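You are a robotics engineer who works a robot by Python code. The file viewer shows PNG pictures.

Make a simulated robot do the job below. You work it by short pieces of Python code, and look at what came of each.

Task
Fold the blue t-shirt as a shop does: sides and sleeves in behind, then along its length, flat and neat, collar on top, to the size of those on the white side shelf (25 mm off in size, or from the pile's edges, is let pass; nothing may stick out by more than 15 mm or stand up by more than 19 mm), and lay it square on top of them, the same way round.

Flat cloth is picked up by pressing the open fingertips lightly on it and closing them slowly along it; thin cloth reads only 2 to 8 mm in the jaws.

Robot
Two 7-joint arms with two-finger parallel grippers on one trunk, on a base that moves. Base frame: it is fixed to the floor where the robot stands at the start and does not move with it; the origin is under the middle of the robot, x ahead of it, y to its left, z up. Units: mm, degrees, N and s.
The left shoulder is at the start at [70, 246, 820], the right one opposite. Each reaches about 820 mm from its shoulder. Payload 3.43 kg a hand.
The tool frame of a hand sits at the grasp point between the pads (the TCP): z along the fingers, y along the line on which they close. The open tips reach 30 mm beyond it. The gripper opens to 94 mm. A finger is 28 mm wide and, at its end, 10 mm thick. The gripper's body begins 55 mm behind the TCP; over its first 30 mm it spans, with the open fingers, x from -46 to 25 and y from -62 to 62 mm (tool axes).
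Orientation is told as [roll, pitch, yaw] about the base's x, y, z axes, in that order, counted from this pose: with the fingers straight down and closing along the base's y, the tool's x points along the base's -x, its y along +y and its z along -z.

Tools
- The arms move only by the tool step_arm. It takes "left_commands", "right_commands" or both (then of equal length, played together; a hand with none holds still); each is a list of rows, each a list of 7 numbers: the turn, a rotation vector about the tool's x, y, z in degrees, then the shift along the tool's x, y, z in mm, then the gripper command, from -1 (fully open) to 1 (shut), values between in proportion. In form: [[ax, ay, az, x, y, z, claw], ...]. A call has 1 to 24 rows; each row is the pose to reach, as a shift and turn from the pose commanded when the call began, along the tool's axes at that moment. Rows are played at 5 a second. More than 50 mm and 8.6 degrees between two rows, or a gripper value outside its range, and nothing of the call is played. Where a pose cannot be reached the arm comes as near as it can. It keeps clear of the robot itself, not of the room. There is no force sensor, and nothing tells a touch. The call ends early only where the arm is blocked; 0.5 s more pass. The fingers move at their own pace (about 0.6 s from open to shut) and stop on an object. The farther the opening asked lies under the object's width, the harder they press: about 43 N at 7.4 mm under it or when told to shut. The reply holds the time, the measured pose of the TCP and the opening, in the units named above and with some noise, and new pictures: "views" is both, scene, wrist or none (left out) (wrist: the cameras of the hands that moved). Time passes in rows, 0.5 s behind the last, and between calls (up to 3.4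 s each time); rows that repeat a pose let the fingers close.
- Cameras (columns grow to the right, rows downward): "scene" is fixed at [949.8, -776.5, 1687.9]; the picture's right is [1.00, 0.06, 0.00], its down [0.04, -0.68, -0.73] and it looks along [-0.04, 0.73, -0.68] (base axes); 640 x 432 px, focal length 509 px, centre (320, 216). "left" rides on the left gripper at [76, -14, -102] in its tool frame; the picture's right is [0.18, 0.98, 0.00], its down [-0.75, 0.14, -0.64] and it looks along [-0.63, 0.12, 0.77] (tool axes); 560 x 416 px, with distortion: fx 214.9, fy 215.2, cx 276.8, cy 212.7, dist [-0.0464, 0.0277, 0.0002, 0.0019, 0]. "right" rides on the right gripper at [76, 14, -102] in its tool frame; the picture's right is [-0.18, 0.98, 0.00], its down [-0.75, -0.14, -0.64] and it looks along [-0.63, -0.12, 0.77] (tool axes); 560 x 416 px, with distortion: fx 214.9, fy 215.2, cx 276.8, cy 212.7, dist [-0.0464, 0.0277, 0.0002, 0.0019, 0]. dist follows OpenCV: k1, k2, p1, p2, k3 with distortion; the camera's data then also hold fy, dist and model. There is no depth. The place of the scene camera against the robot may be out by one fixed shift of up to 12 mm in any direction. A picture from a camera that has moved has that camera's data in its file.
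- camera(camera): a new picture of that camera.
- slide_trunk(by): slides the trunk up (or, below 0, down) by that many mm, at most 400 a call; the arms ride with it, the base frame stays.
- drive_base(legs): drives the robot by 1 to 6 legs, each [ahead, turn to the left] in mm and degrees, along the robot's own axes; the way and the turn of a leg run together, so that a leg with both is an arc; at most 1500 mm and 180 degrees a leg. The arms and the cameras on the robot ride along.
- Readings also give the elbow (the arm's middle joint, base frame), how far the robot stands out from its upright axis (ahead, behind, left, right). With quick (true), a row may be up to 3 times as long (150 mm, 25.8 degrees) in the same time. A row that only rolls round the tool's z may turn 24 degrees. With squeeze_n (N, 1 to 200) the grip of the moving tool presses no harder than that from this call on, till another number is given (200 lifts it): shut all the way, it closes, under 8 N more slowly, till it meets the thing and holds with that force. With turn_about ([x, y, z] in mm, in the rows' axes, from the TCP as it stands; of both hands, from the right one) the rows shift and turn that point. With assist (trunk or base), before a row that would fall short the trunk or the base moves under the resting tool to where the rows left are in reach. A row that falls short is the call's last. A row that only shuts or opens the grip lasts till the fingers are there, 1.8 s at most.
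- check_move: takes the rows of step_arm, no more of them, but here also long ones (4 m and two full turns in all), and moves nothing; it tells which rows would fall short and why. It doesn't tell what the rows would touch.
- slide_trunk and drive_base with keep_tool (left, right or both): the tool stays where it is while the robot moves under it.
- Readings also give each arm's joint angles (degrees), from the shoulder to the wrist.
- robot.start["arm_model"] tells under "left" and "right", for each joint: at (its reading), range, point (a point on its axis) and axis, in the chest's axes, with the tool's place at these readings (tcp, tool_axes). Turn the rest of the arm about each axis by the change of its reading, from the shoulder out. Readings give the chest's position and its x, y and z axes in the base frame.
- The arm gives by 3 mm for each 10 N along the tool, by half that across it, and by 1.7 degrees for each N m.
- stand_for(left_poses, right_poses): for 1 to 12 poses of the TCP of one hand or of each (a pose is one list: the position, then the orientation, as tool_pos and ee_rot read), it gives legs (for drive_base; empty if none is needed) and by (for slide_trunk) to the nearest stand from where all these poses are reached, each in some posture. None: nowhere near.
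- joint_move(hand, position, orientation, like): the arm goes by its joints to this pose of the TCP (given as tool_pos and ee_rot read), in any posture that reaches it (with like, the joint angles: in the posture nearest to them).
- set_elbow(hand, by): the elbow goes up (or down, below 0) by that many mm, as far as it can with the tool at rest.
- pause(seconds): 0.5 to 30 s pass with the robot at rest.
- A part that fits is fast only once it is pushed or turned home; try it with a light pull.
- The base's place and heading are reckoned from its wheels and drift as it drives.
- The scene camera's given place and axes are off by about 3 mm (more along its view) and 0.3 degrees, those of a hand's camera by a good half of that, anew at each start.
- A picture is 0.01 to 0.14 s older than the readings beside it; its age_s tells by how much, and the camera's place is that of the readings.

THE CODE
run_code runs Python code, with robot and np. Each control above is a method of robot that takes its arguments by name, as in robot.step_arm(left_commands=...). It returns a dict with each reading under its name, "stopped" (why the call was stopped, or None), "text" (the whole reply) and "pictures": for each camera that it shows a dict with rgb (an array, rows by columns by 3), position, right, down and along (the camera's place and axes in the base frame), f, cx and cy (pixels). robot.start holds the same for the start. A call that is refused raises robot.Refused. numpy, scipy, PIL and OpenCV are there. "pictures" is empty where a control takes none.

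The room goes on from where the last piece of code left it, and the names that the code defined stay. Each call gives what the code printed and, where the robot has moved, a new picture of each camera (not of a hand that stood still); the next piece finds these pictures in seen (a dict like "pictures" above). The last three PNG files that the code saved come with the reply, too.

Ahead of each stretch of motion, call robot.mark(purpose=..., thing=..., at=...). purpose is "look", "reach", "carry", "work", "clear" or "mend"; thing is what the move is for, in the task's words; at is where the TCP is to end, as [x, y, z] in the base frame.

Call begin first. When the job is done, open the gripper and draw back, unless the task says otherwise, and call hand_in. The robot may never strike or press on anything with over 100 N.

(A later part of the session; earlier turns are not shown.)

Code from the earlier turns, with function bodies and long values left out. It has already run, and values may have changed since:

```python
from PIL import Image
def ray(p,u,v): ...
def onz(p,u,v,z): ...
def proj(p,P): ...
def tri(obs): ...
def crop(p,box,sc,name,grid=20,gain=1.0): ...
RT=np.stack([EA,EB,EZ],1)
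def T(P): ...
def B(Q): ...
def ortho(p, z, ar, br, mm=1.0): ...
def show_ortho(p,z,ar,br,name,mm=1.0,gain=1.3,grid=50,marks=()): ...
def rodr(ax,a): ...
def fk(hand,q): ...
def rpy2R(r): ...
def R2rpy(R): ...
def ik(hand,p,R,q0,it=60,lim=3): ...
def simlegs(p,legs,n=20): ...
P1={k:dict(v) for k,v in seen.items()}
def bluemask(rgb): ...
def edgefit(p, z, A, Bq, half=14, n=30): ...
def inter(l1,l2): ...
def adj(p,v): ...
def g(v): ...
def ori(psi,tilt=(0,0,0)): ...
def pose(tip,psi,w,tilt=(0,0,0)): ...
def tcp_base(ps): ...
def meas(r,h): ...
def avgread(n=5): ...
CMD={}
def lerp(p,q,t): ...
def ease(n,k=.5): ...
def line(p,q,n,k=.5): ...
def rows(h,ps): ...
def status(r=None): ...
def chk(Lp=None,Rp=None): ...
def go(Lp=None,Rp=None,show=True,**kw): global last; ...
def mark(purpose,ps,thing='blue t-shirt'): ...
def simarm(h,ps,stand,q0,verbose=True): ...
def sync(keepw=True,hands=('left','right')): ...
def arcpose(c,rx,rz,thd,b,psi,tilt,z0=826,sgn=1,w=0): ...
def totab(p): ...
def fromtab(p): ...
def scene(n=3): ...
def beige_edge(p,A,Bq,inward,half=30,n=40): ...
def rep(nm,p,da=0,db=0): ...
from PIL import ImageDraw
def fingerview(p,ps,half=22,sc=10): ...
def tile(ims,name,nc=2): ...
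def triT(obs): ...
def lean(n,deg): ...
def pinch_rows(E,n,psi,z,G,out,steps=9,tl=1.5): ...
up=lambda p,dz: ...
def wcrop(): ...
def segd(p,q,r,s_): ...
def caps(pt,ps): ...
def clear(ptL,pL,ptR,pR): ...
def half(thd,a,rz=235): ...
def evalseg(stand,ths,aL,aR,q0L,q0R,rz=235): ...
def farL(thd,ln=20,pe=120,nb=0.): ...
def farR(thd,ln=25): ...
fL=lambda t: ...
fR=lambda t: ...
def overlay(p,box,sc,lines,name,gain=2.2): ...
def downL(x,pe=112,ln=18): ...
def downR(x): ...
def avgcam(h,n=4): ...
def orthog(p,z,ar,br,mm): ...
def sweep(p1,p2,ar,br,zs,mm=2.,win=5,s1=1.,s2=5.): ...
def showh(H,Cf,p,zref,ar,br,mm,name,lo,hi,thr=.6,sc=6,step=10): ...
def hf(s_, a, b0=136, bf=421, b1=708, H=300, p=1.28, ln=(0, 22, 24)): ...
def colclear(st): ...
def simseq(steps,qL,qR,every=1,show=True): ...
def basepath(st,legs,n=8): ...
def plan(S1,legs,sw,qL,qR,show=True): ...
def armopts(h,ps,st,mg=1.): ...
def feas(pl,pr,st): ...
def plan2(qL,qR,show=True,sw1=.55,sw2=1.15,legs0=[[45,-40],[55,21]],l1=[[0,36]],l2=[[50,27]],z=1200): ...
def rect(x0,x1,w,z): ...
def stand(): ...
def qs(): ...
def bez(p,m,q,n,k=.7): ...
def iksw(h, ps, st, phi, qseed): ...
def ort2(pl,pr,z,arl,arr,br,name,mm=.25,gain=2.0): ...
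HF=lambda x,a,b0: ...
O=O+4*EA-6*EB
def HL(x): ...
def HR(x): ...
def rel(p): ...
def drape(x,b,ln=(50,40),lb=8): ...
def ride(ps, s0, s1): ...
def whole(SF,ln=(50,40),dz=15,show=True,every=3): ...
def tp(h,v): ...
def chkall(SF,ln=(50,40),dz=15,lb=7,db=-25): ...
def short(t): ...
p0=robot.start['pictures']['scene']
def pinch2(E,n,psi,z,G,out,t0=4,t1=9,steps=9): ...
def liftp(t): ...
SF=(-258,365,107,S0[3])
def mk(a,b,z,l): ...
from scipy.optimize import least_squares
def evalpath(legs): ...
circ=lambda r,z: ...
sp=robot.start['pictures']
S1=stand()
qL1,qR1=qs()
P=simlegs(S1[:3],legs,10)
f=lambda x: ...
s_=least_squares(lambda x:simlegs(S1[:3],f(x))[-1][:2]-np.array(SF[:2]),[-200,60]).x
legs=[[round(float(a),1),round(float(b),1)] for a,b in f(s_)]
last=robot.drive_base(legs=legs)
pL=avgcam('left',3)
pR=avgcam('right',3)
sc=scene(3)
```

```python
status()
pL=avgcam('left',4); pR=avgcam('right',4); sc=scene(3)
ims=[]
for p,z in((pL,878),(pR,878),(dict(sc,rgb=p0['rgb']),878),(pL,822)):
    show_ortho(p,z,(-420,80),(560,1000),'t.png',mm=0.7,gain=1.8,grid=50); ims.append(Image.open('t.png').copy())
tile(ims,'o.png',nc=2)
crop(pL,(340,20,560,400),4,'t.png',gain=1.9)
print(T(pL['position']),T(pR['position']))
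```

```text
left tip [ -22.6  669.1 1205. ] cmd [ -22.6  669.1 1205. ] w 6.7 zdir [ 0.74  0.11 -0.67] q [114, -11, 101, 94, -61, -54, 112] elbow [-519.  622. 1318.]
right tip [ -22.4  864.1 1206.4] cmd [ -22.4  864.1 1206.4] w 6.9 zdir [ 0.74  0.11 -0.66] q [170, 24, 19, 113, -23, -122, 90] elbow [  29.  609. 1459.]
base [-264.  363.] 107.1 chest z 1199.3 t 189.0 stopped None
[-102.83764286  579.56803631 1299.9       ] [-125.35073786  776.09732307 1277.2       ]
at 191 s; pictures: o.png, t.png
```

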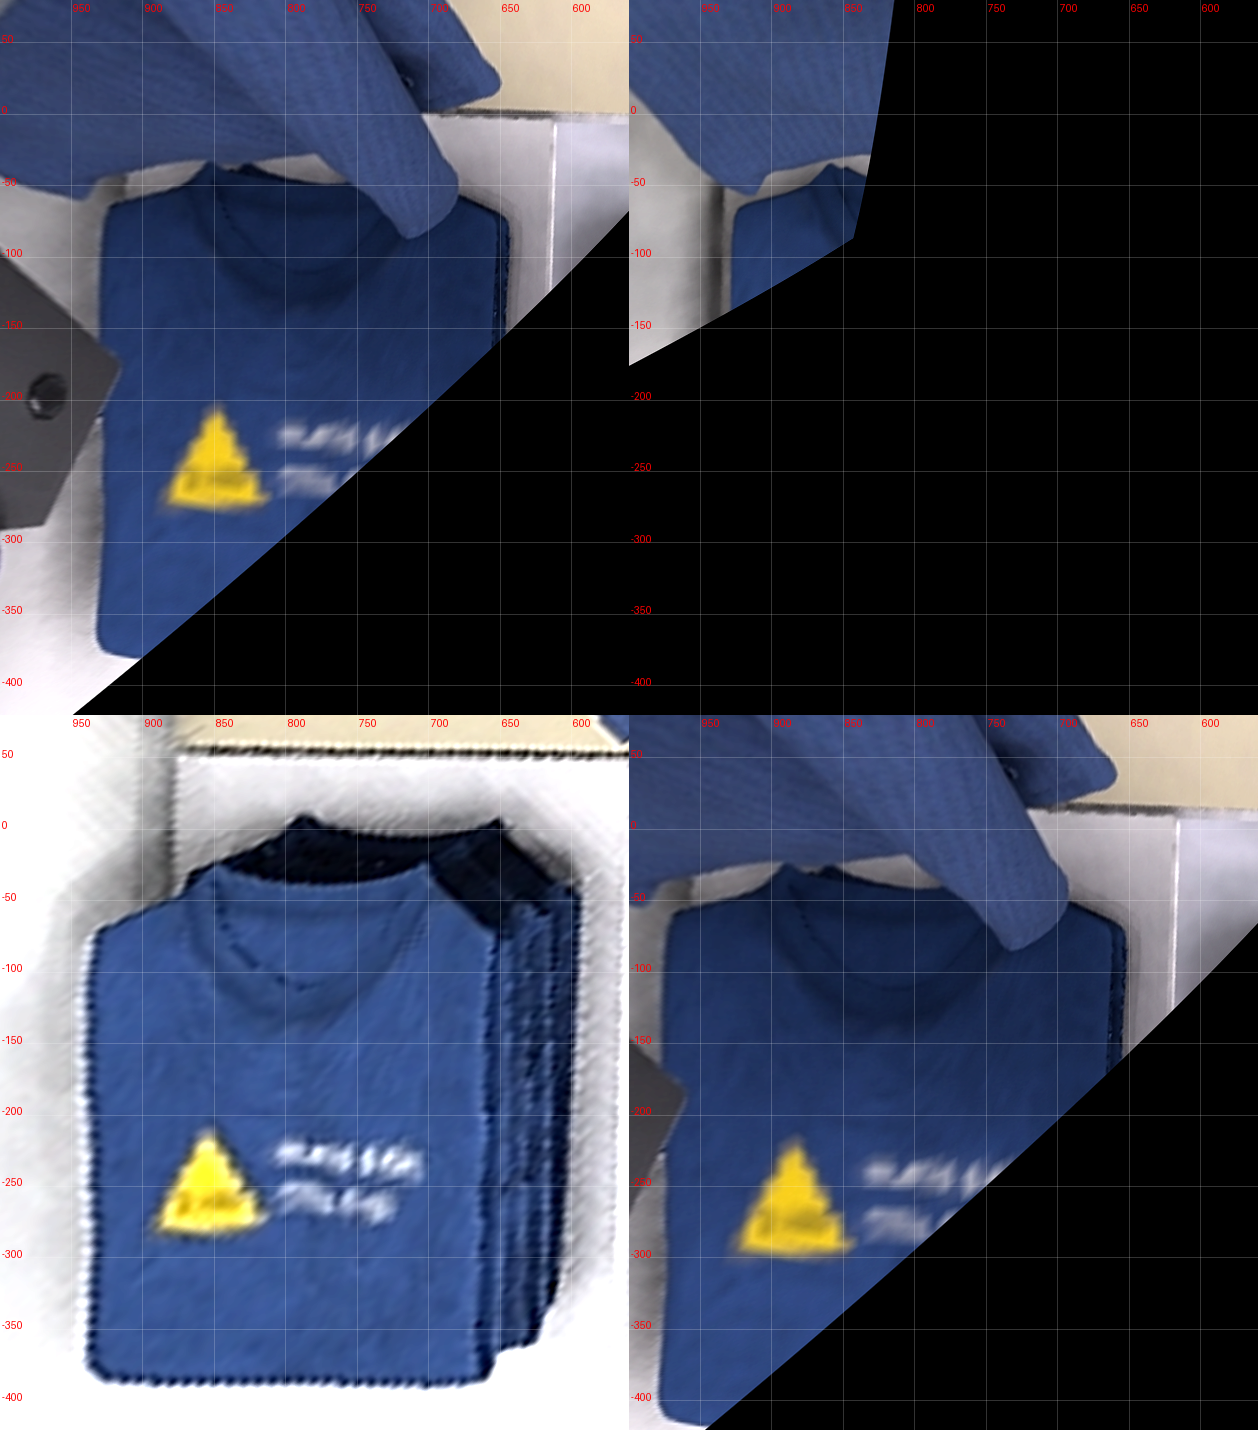

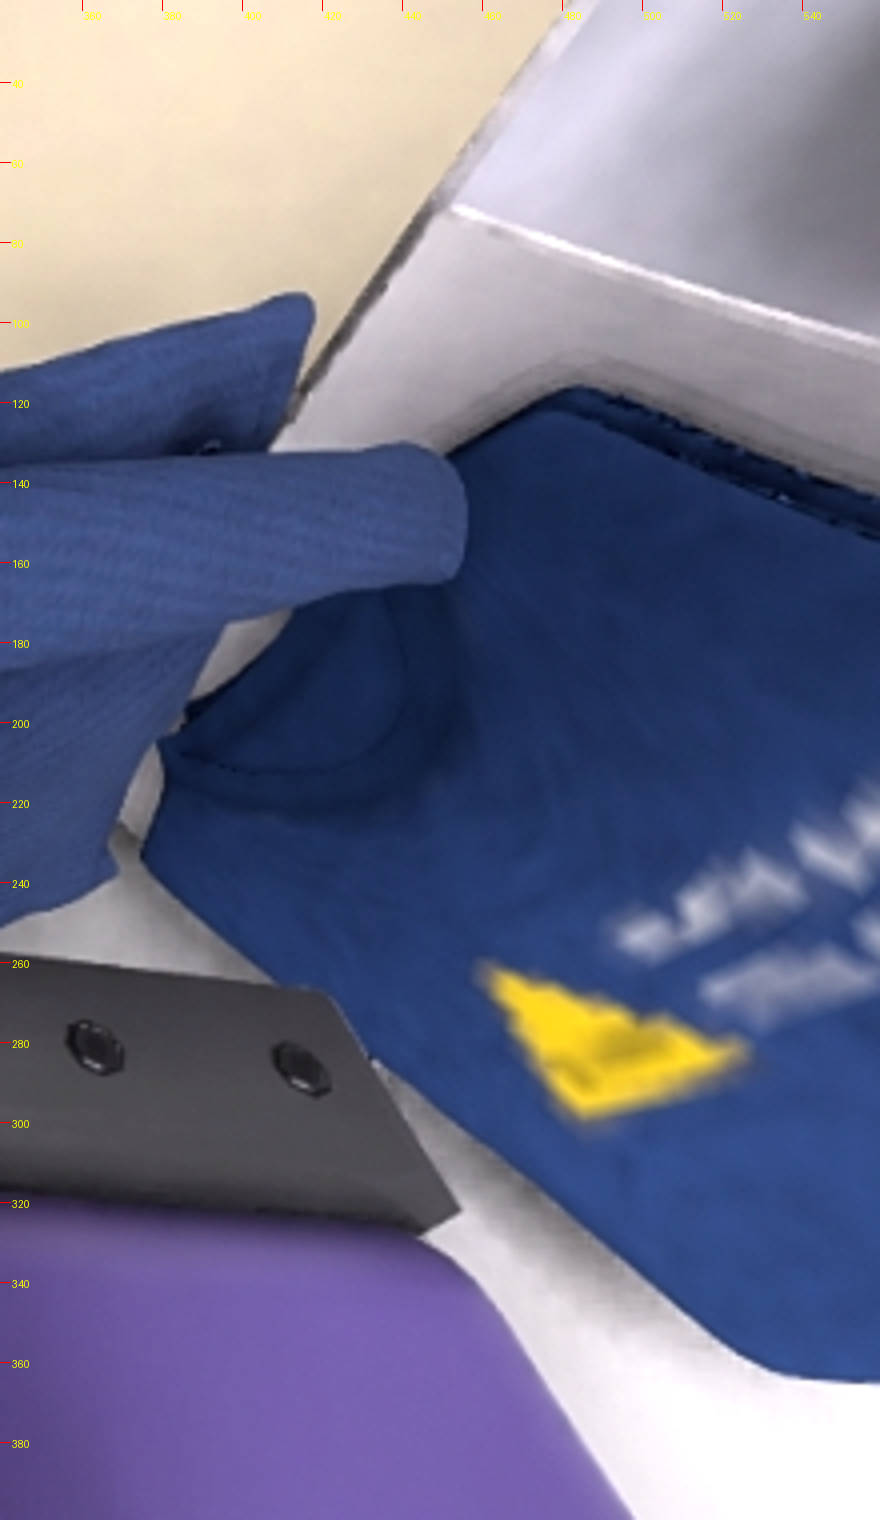

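```python
crop(sc,(405,0,525,150),8,'s.png',gain=2.4,grid=10)
crop(pL,(260,80,470,270),6,'t.png',gain=2.4,grid=10)
for z in(895,910,925):
    print(z,'scene',[T(onz(sc,u,v,z))[:2].round(0).tolist() for u,v in((423,108),(423,115),(426,121),(432,124),(439,125))])
    print(z,'left ',[T(onz(pL,u,v,z))[:2].round(0).tolist() for u,v in((440,131),(451,135),(456,148),(453,163),(410,171),(395,176),(372,215),(368,238))])
crop(pR,(330,0,560,160),5,'w.png',gain=2.2,grid=10)
```

```text
895 scene [[-124.0, 750.0], [-100.0, 720.0], [-75.0, 701.0], [-54.0, 701.0], [-38.0, 711.0]]
895 left  [[-44.0, 678.0], [-60.0, 677.0], [-76.0, 689.0], [-87.0, 708.0], [-45.0, 752.0], [-29.0, 773.0], [-37.0, 873.0], [-60.0, 930.0]]
910 scene [[-110.0, 729.0], [-87.0, 699.0], [-62.0, 681.0], [-41.0, 681.0], [-25.0, 691.0]]
910 left  [[-46.0, 674.0], [-61.0, 673.0], [-77.0, 685.0], [-88.0, 703.0], [-47.0, 745.0], [-32.0, 766.0], [-39.0, 862.0], [-62.0, 917.0]]
925 scene [[-96.0, 708.0], [-73.0, 679.0], [-49.0, 661.0], [-28.0, 661.0], [-13.0, 670.0]]
925 left  [[-48.0, 671.0], [-63.0, 669.0], [-78.0, 681.0], [-88.0, 699.0], [-49.0, 739.0], [-34.0, 759.0], [-42.0, 851.0], [-63.0, 904.0]]
at 191 s; pictures: s.png, t.png, w.png
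```

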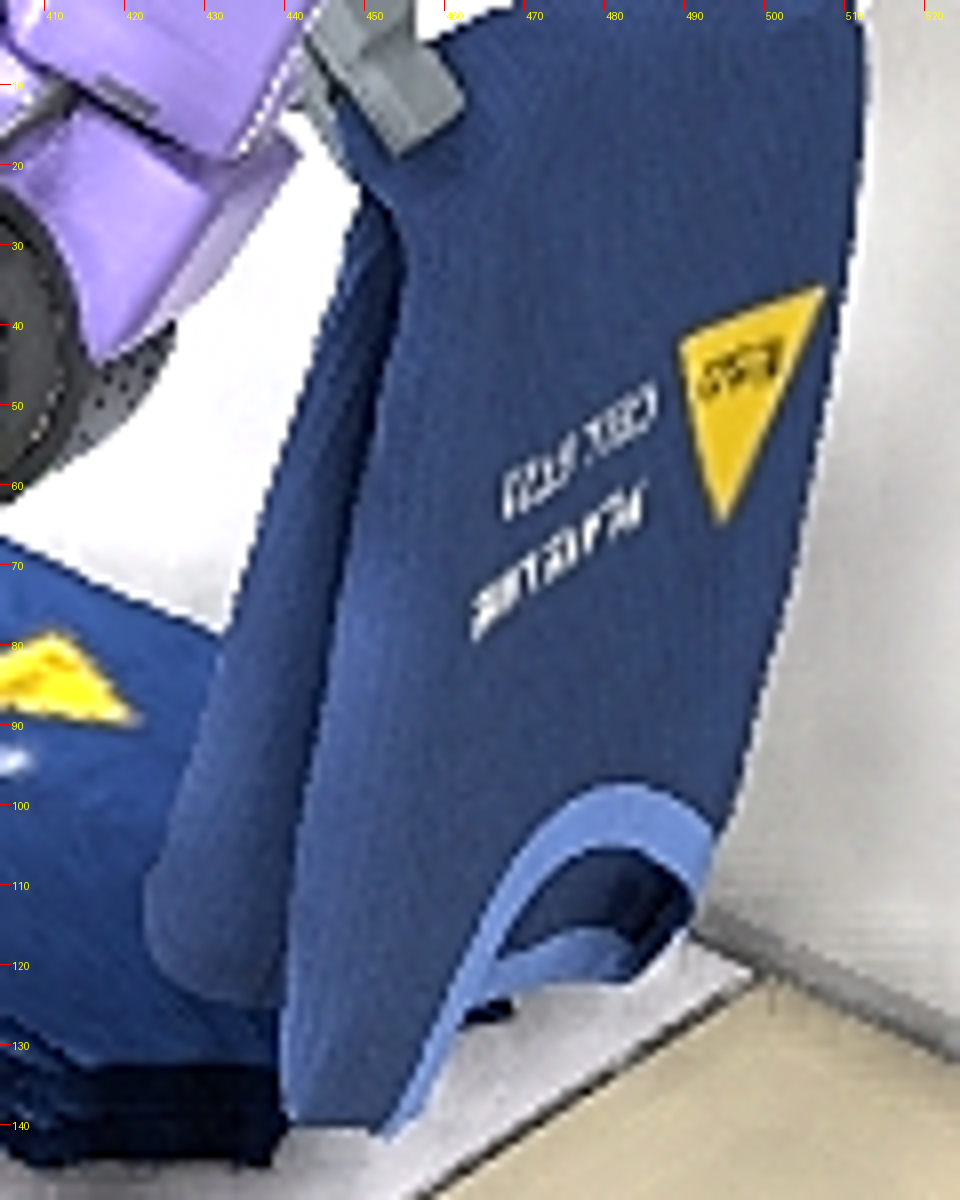

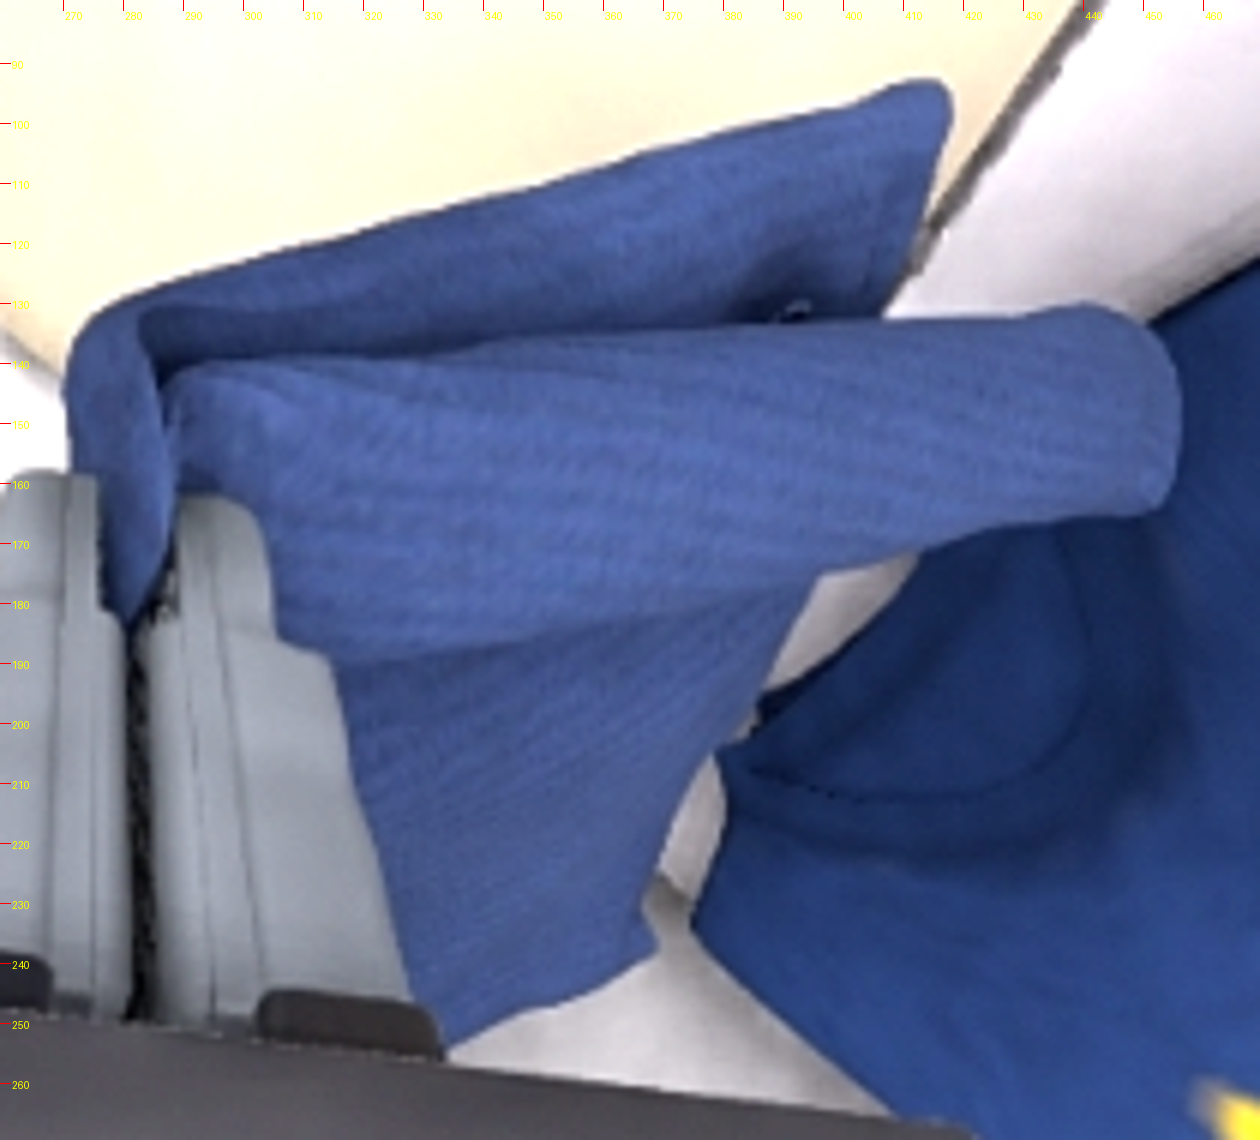

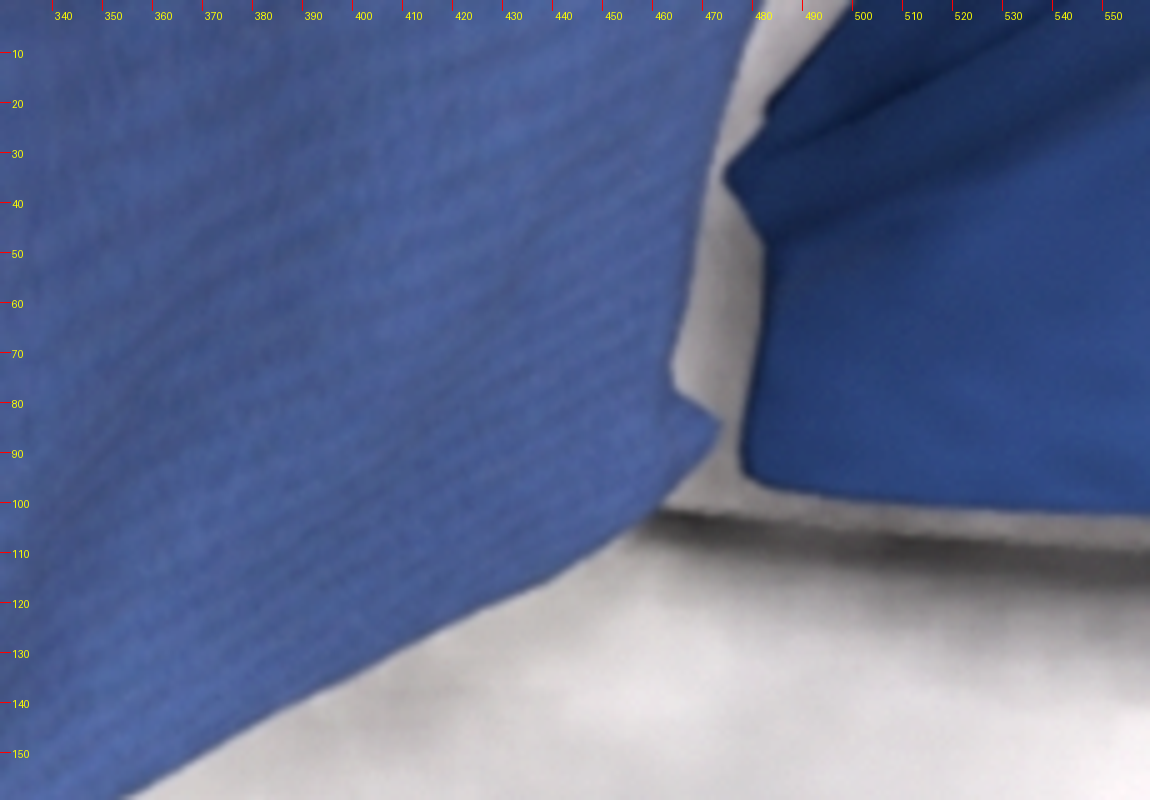

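```python
from scipy.interpolate import PchipInterpolator
bc=790; hs=98.5; LB=4
def hp(a,z,l,lb=None,w=0.,c=None):
    c=bc if c is None else c
    Rm=drape(0,0,(l,l),LB if lb is None else lb)[1]
    return (np.array([a,c-hs,z],float),Rm,w),(np.array([a,c+hs,z],float),Rm,w)
def dpath(a0,z0):
    K=np.array([(a0,z0,50),(-35,1148,48),(-100,1115,46),(-182,1060,44),(-256,992,42),(-323,930,42),(-359,903,42)],float)
    s=np.r_[0,np.cumsum(np.hypot(*np.diff(K[:,:2],axis=0).T))]
    return PchipInterpolator(s/s[-1],K),s/s[-1]
for a0,z0 in((35,1165),(25,1165),(15,1165)):
    F,sk=dpath(a0,z0); st=hp(a0,z0,50)
    Lp=line(CMD['left'],st[0],5)+[hp(*F(x))[0] for x in np.linspace(0,1,17)[1:]]; Rp=line(CMD['right'],st[1],5)+[hp(*F(x))[1] for x in np.linspace(0,1,17)[1:]]
    print(a0,z0); chk(Lp,Rp)
r,_,_=simseq([(a,b,stand()) for a,b in zip(Lp,Rp)],*qs(),4)
```

```text
35 1165
every row is in reach
25 1165
every row is in reach
15 1165
every row is in reach
0 [ -17.  672. 1199.] [-264  363  107 1199] e0/0 d15 w36 c106 [113, -11, 100, 94, -62, -53, 111] [167, 29, 22, 113, -24, -129, 96]
4 [  15.  692. 1165.] [-264  363  107 1199] e0/0 d6 w12 c106 [107, -17, 97, 86, -64, -50, 104] [162, 34, 19, 112, -31, -127, 95]
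8 [ -91.  692. 1120.] [-264  363  107 1199] e0/0 d33 w12 c106 [104, 2, 93, 106, -66, -50, 104] [148, 21, 29, 105, -24, -120, 101]
12 [-187.  692. 1056.] [-264  363  107 1199] e0/0 d33 w12 c106 [98, 19, 87, 120, -70, -49, 97] [135, 8, 35, 94, -21, -115, 105]
16 [-271.  692.  978.] [-264  363  107 1199] e0/0 d33 w12 c106 [89, 35, 80, 126, -75, -47, 84] [119, -5, 38, 77, -21, -112, 107]
20 [-359.  692.  903.] [-264  363  107 1199] e0/0 d33 w12 c106 [79, 50, 77, 124, -72, -46, 60] [96, -20, 38, 43, -20, -123, 109]
at 191 s; pictures: scene
```

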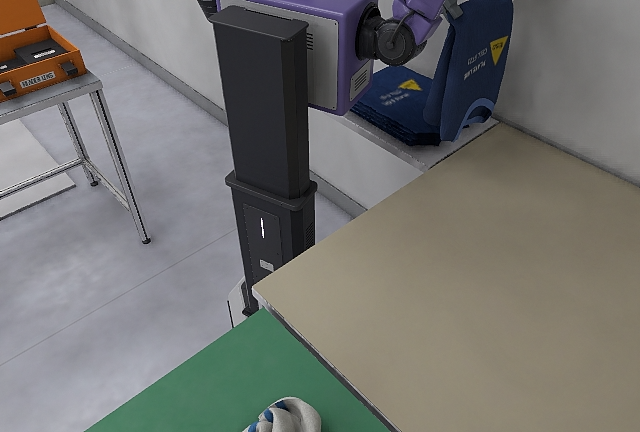

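```python
st=hp(35,1165,50)
Lp=bez(CMD['left'],st[0][0]+[0,0,36],st[0],9,.9); Rp=bez(CMD['right'],st[1][0]+[0,0,36],st[1],9,.9)
chk(Lp,Rp)
mark('carry',hp(-359,898,42)[0])
pLa=pL
go(Lp,Rp)
pL=avgcam('left',2); pR=avgcam('right',2); sc=scene(3)
tile([Image.fromarray(np.clip(p['rgb']*1.7,0,255).astype(np.uint8)).resize((840,624),Image.BICUBIC) for p in (pL,pR)],'w.png')
crop(sc,(340,0,580,190),5,'s.png',gain=2.0)
```

```text
every row is in reach
NOTE ["left joints allow a turn about the tool's z of: [60.0, -30.0]", "right joints allow a turn about the tool's z of: [130.0, -290.0]"]
left tip [  35.3  691.3 1166.1] cmd [  35.   691.5 1165. ] w 6.7 zdir [ 0.76  0.07 -0.64] q [108, -22, 97, 81, -63, -50, 103] elbow [-463.  631. 1283.]
right tip [  34.2  891.2 1164.4] cmd [  35.   888.5 1165. ] w 6.9 zdir [ 0.77  0.07 -0.64] q [165, 32, 13, 113, -35, -120, 89] elbow [  60.  633. 1432.]
base [-264.  363.] 107.1 chest z 1199.2 t 193.4 stopped None
at 194 s; pictures: scene, right, left, w.png, s.png
```

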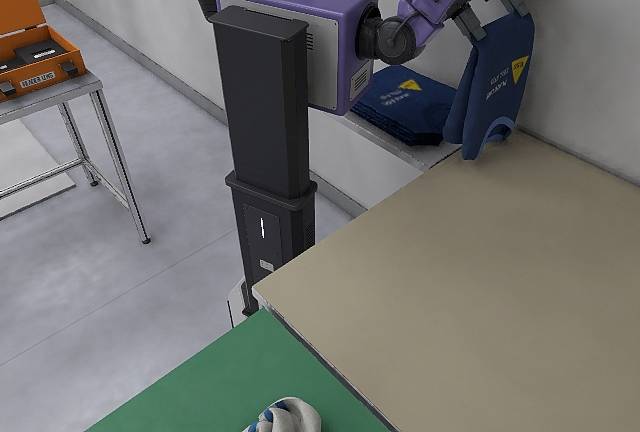

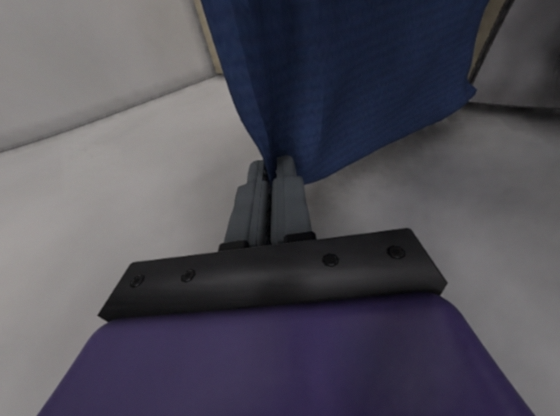

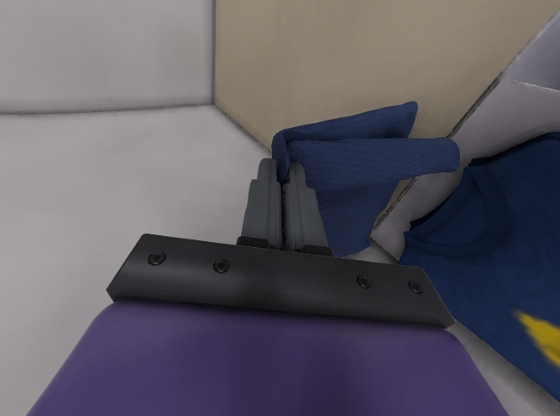

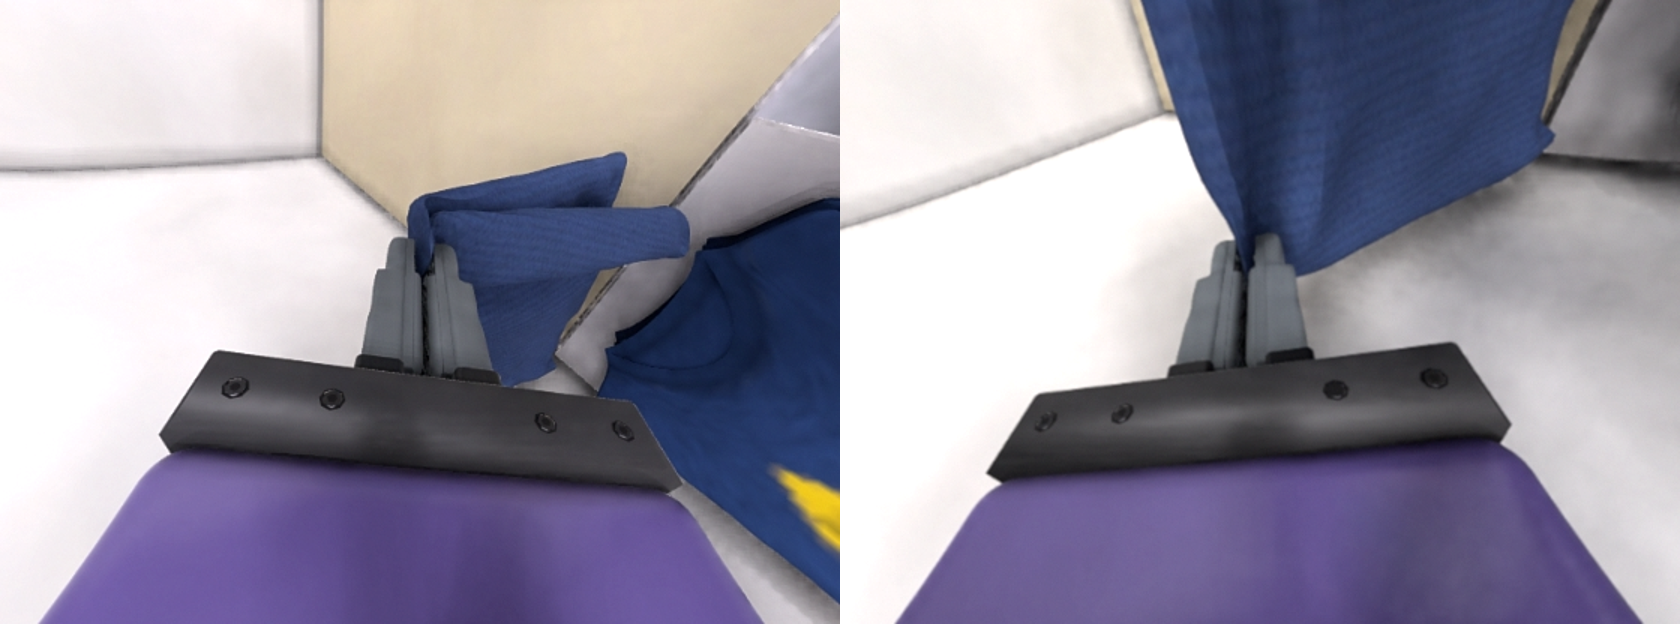

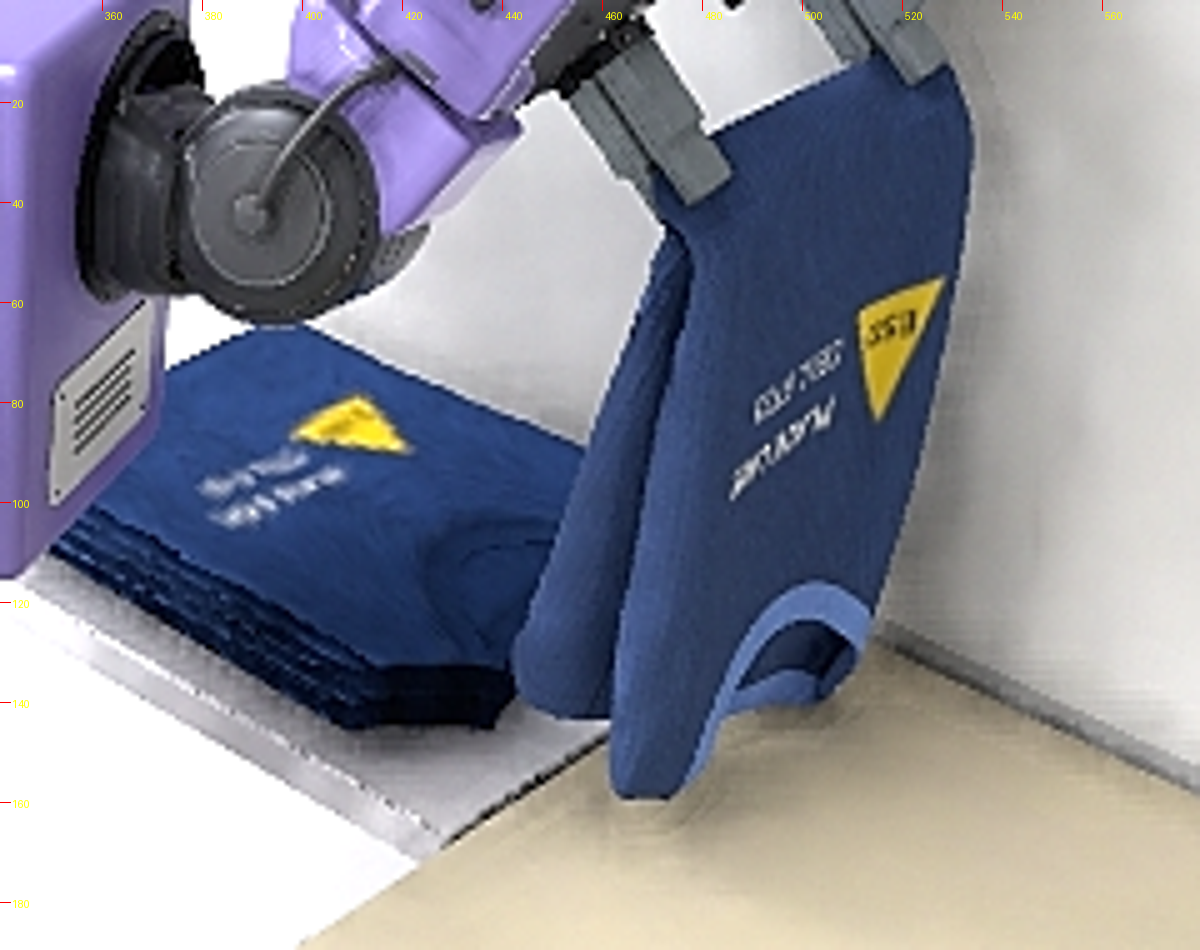

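```python
K=np.array([(35,1165,50),(22,1151,50),(-35,1138,48),(-100,1110,46),(-182,1058,44),(-256,992,42)],float)
s=np.r_[0,np.cumsum(np.hypot(*np.diff(K[:,:2],axis=0).T))]; F=PchipInterpolator(s/s[-1],K); x1=s[4]/s[-1]
xs=x1*ease(18,.6)
Lp=[hp(*F(x))[0] for x in xs]; Rp=[hp(*F(x))[1] for x in xs]
chk(Lp,Rp)
pLb=pL
go(Lp,Rp)
pL=avgcam('left',3); pR=avgcam('right',3); sc=scene(3)
tile([Image.fromarray(np.clip(p['rgb']*1.7,0,255).astype(np.uint8)).resize((840,624),Image.BICUBIC) for p in (pL,pR)],'w.png')
crop(sc,(340,0,540,170),6,'s.png',gain=2.0)
```

```text
every row is in reach
NOTE ["left joints allow a turn about the tool's z of: [280.0, -190.0]", "right joints allow a turn about the tool's z of: [80.0, -320.0]"]
left tip [-180.4  690.7 1058.9] cmd [-182.   691.5 1058. ] w 6.7 zdir [ 0.69  0.06 -0.72] q [98, 18, 87, 119, -70, -48, 97] elbow [-663.  607. 1238.]
right tip [-182.2  889.5 1057.9] cmd [-182.   888.5 1058. ] w 6.9 zdir [ 0.69  0.07 -0.72] q [137, 6, 31, 94, -20, -111, 101] elbow [-105.  712. 1392.]
base [-264.  363.] 107.1 chest z 1199.4 t 197.7 stopped None
at 198 s; pictures: scene, right, left, w.png, s.png
```

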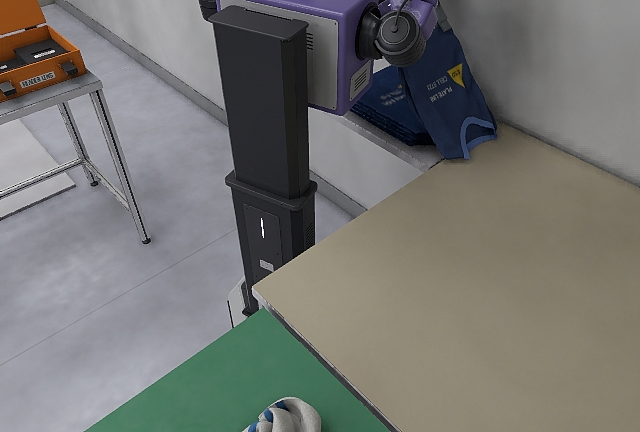

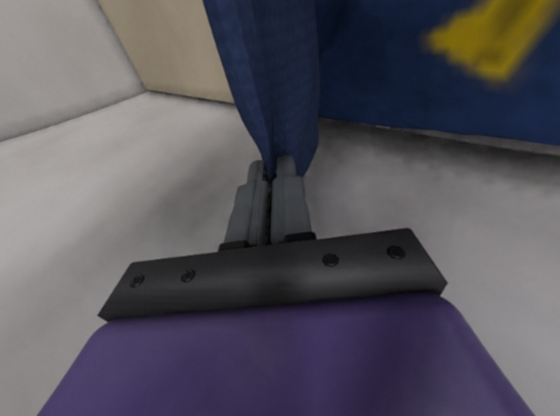

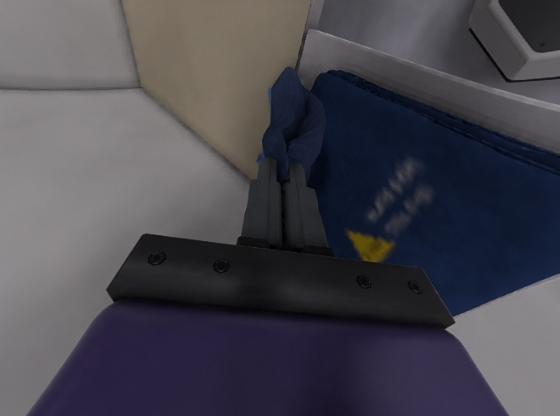

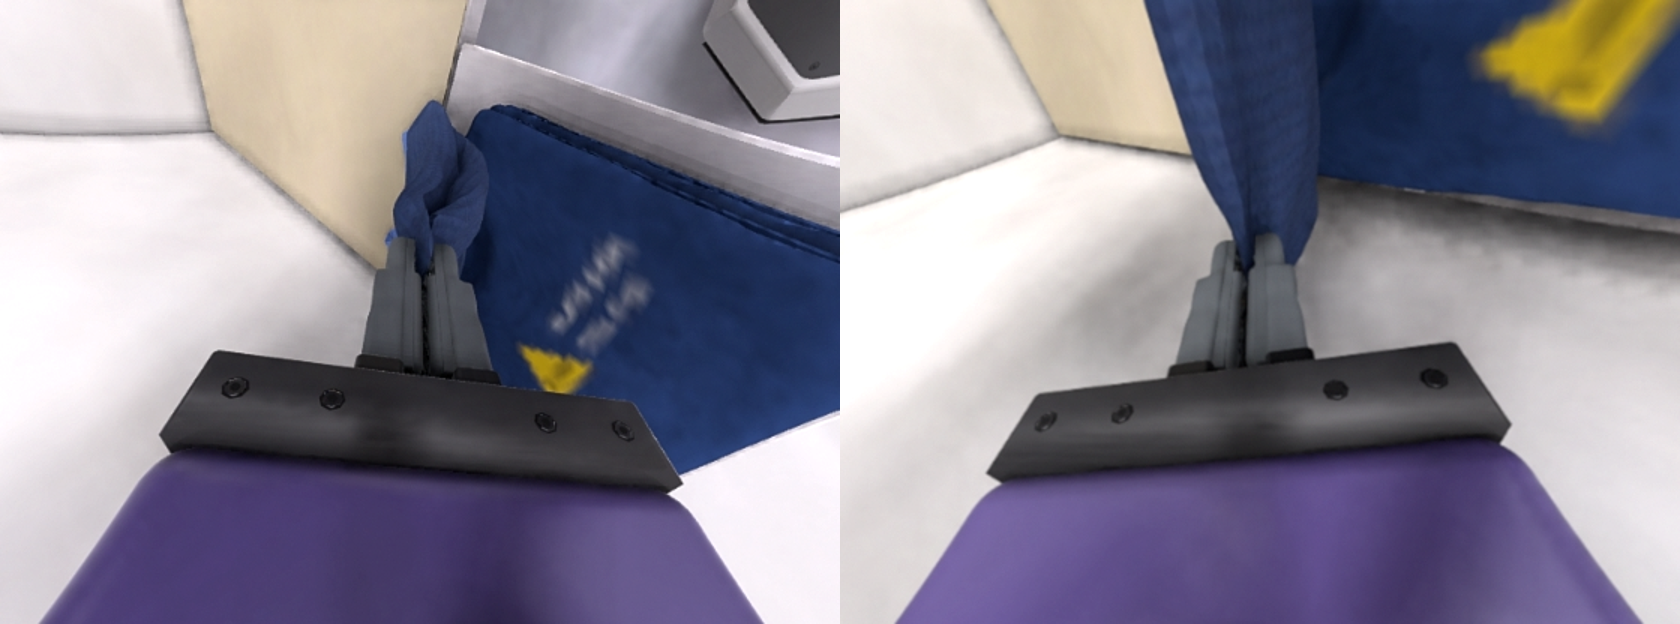

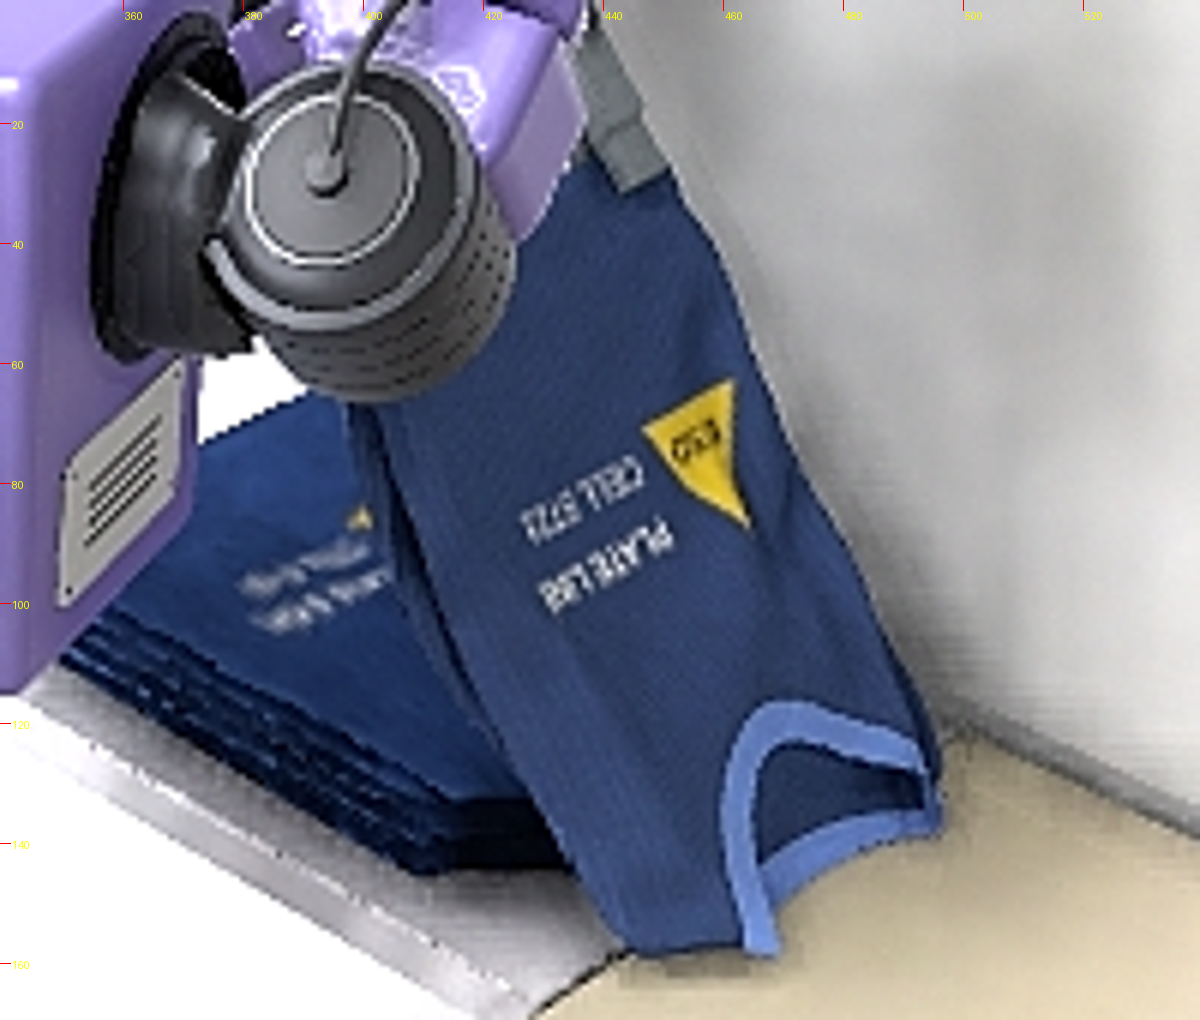

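```python
import cv2
def planeview(p,P0,P1,br=(620,960),ext=(-30,360),mm=0.5,gain=2.0):
    P0=np.array(P0,float);P1=np.array(P1,float); u=(P1-P0)/np.linalg.norm(P1-P0)
    S_,Bb=np.meshgrid(np.arange(ext[1],ext[0],-mm),np.arange(br[1],br[0],-mm),indexing='ij')
    Q=np.stack([P0[0]+u[0]*S_,Bb,P0[1]+u[1]*S_],-1); uv=proj(p,B(Q.reshape(-1,3))).reshape(*S_.shape,2).astype(np.float32)
    im=Image.fromarray(np.clip(cv2.remap(p['rgb'],uv[...,0],uv[...,1],cv2.INTER_CUBIC)*gain,0,255).astype(np.uint8)); d=ImageDraw.Draw(im,'RGBA')
    for b in range(650,960,50): x=(br[1]-b)/mm; d.line([(x,0),(x,im.height)],fill=(255,255,255,60)); d.text((x+2,2),str(b),fill=(255,0,0))
    for s in range(0,360,50): y=(ext[1]-s)/mm; d.line([(0,y),(im.width,y)],fill=(255,255,255,60)); d.text((2,y),str(s),fill=(255,0,0))
    return im
planeview(sc,(-178,1060),(52,832)).save('o.png')
crop(pL,(235,50,345,200),8,'t.png',gain=2.6,grid=10)
def ycent(p):
    r=p['rgb'].astype(float); m=(r[...,0]>r[...,2]*1.8)&(r[...,1]>r[...,2]*1.5)&(r[...,0]>50); return m
ims=[]
for p in(pLa,pL,pR):
    show_ortho(p,880,(-400,-130),(630,960),'w.png',mm=0.55,gain=2.0,grid=25); ims.append(Image.open('w.png').copy())
tile(ims,'w.png',nc=3); print([T(p['position']).round(0) for p in(pLa,pL,pR)])
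```

```text
[array([-103.,  580., 1300.]), array([-260.,  605., 1161.]), array([-282.,  806., 1140.])]
at 198 s; pictures: o.png, t.png, w.png
```

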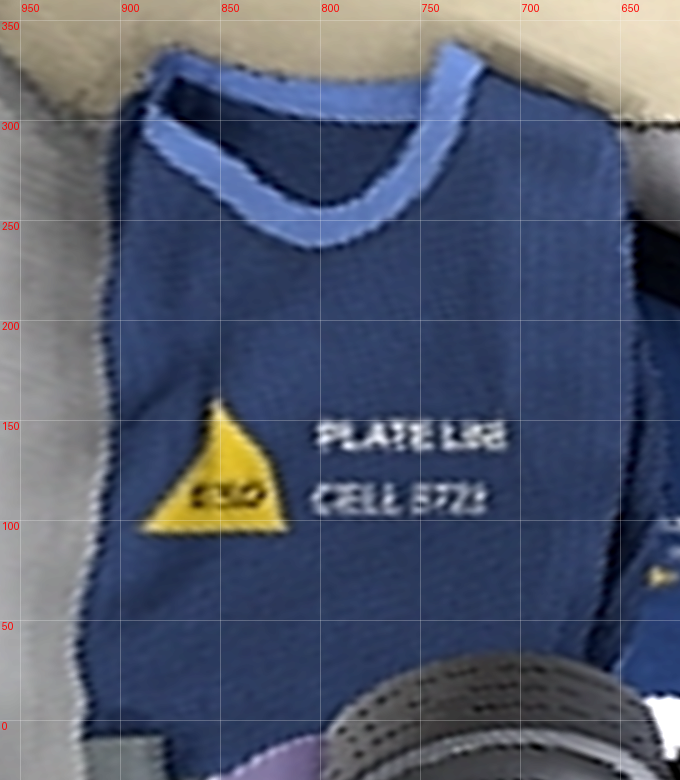

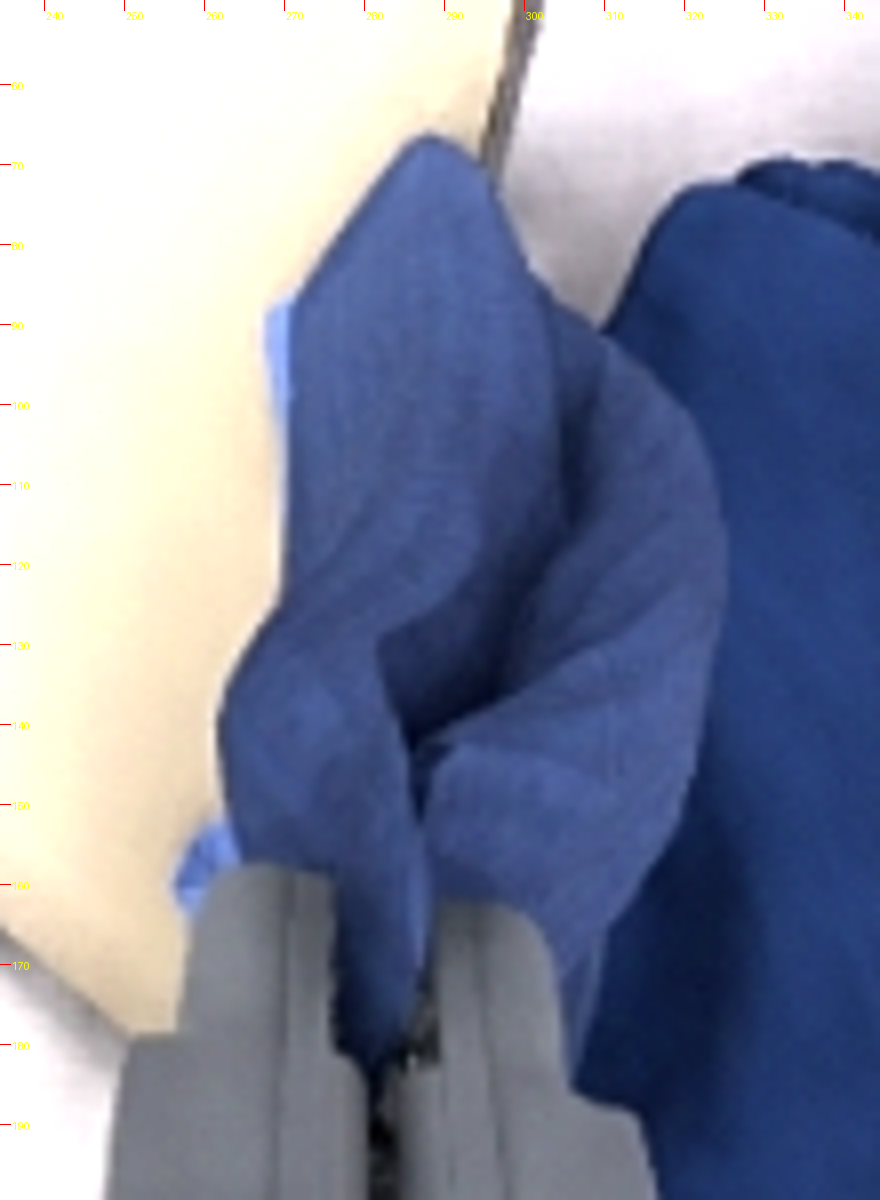

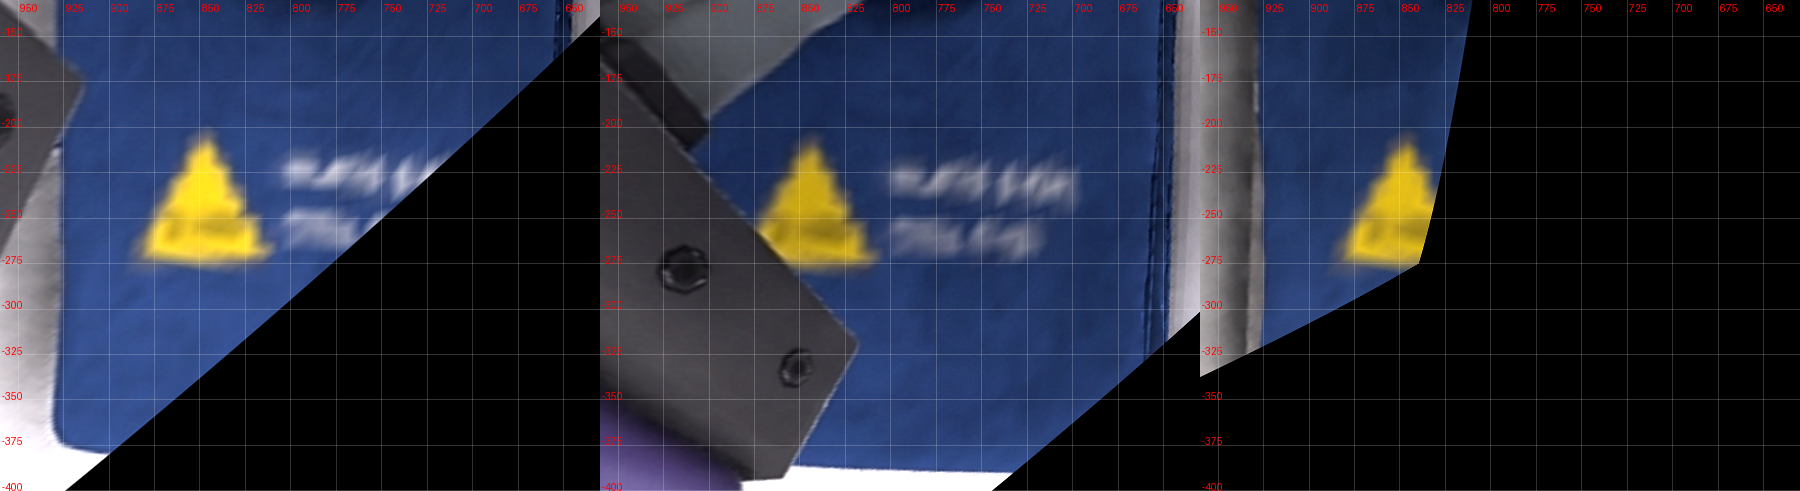

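```python
def tail(lend,aend=-365,zend=891,c=792):
    K=np.array([(-182,1058,44,790),(-256,992,44+(lend-44)*.3,791),(-323,929,44+(lend-44)*.75,c),(aend,zend,lend,c)],float)
    s=np.r_[0,np.cumsum(np.hypot(*np.diff(K[:,:2],axis=0).T))]; return PchipInterpolator(s/s[-1],K)
for lend in(42,50,58):
    F=tail(lend); H=[hp(*F(x)[:3],c=F(x)[3]) for x in ease(12,.6)]
    H+=[hp(-365-25*k,891+14*k,lend-3*k,w=20,c=792) for k in(1,2)]+[hp(-415,970,lend-20,w=20,c=780)]
    print(lend); chk([h[0] for h in H],[h[1] for h in H])
```

```text
42
right hand would fall short: row 14 (row 14: the arm would meet the robot's body; short by 15.0 mm and 2.0 degrees; another posture of the arm reaches the last pose; with assist the robot looks for a place from which the rows are in reach)
50
right hand would fall short: row 11, 12, 13, 14, 15 (row 11: the arm would meet the robot's body; short by 3.0 mm and 0.0 degrees; another posture of the arm reaches the last pose; with assist the robot looks for a place from which the rows are in reach)
58
right hand would fall short: row 10, 11, 12, 13, 14, 15 (row 10: joint 2 at its end (1 is at the shoulder); short by 9.0 mm and 1.0 degrees; no clear posture reaches the last pose from here; it does with the base 200.0 mm ahead and 0.0 to the left and the trunk moved by -300.0; it does with the tool turned by [13.0, 2.0, 7.0] degrees about the base axes; with assist the robot looks for a place from which the rows are in reach)
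at 198 s; pictures: scene
```

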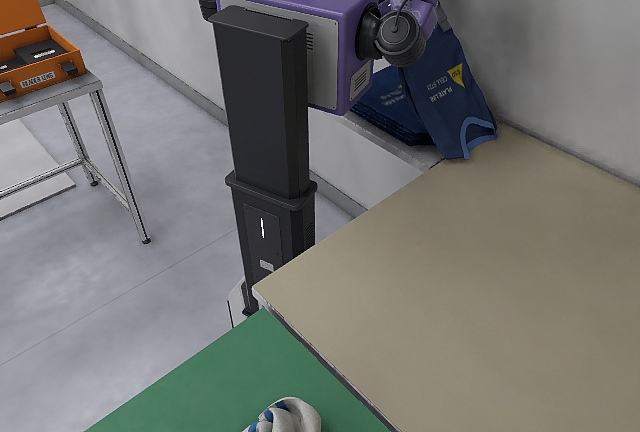

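```python
F=tail(42,-353,897); H=[hp(*F(x)[:3],c=F(x)[3]) for x in ease(16,.6)]
chk([h[0] for h in H],[h[1] for h in H])
go([h[0] for h in H],[h[1] for h in H])
pL=avgcam('left',3); pR=avgcam('right',3); sc=scene(3)
tile([Image.fromarray(np.clip(p['rgb']*1.7,0,255).astype(np.uint8)).resize((840,624),Image.BICUBIC) for p in (pL,pR)],'w.png')
crop(sc,(340,30,520,170),7,'s.png',gain=2.0)
show_ortho(sc,892,(-420,60),(590,990),'o.png',mm=0.55,gain=2.0,grid=50)
```

```text
every row is in reach
NOTE ["left joints allow a turn about the tool's z of: [240.0, -230.0]", "right joints allow a turn about the tool's z of: [70.0, -310.0]"]
left tip [-352.3  691.8  897. ] cmd [-353.   693.5  897. ] w 6.8 zdir [ 0.67  0.07 -0.74] q [79, 47, 76, 123, -73, -45, 61] elbow [-769.  501. 1152.]
right tip [-352.3  892.   895.5] cmd [-353.   890.5  897. ] w 7.0 zdir [ 0.67  0.07 -0.74] q [95, -18, 39, 44, -23, -122, 109] elbow [-237.  728. 1202.]
base [-264.  363.] 107.1 chest z 1199.7 t 201.8 stopped None
at 203 s; pictures: scene, right, left, w.png, s.png, o.png
```

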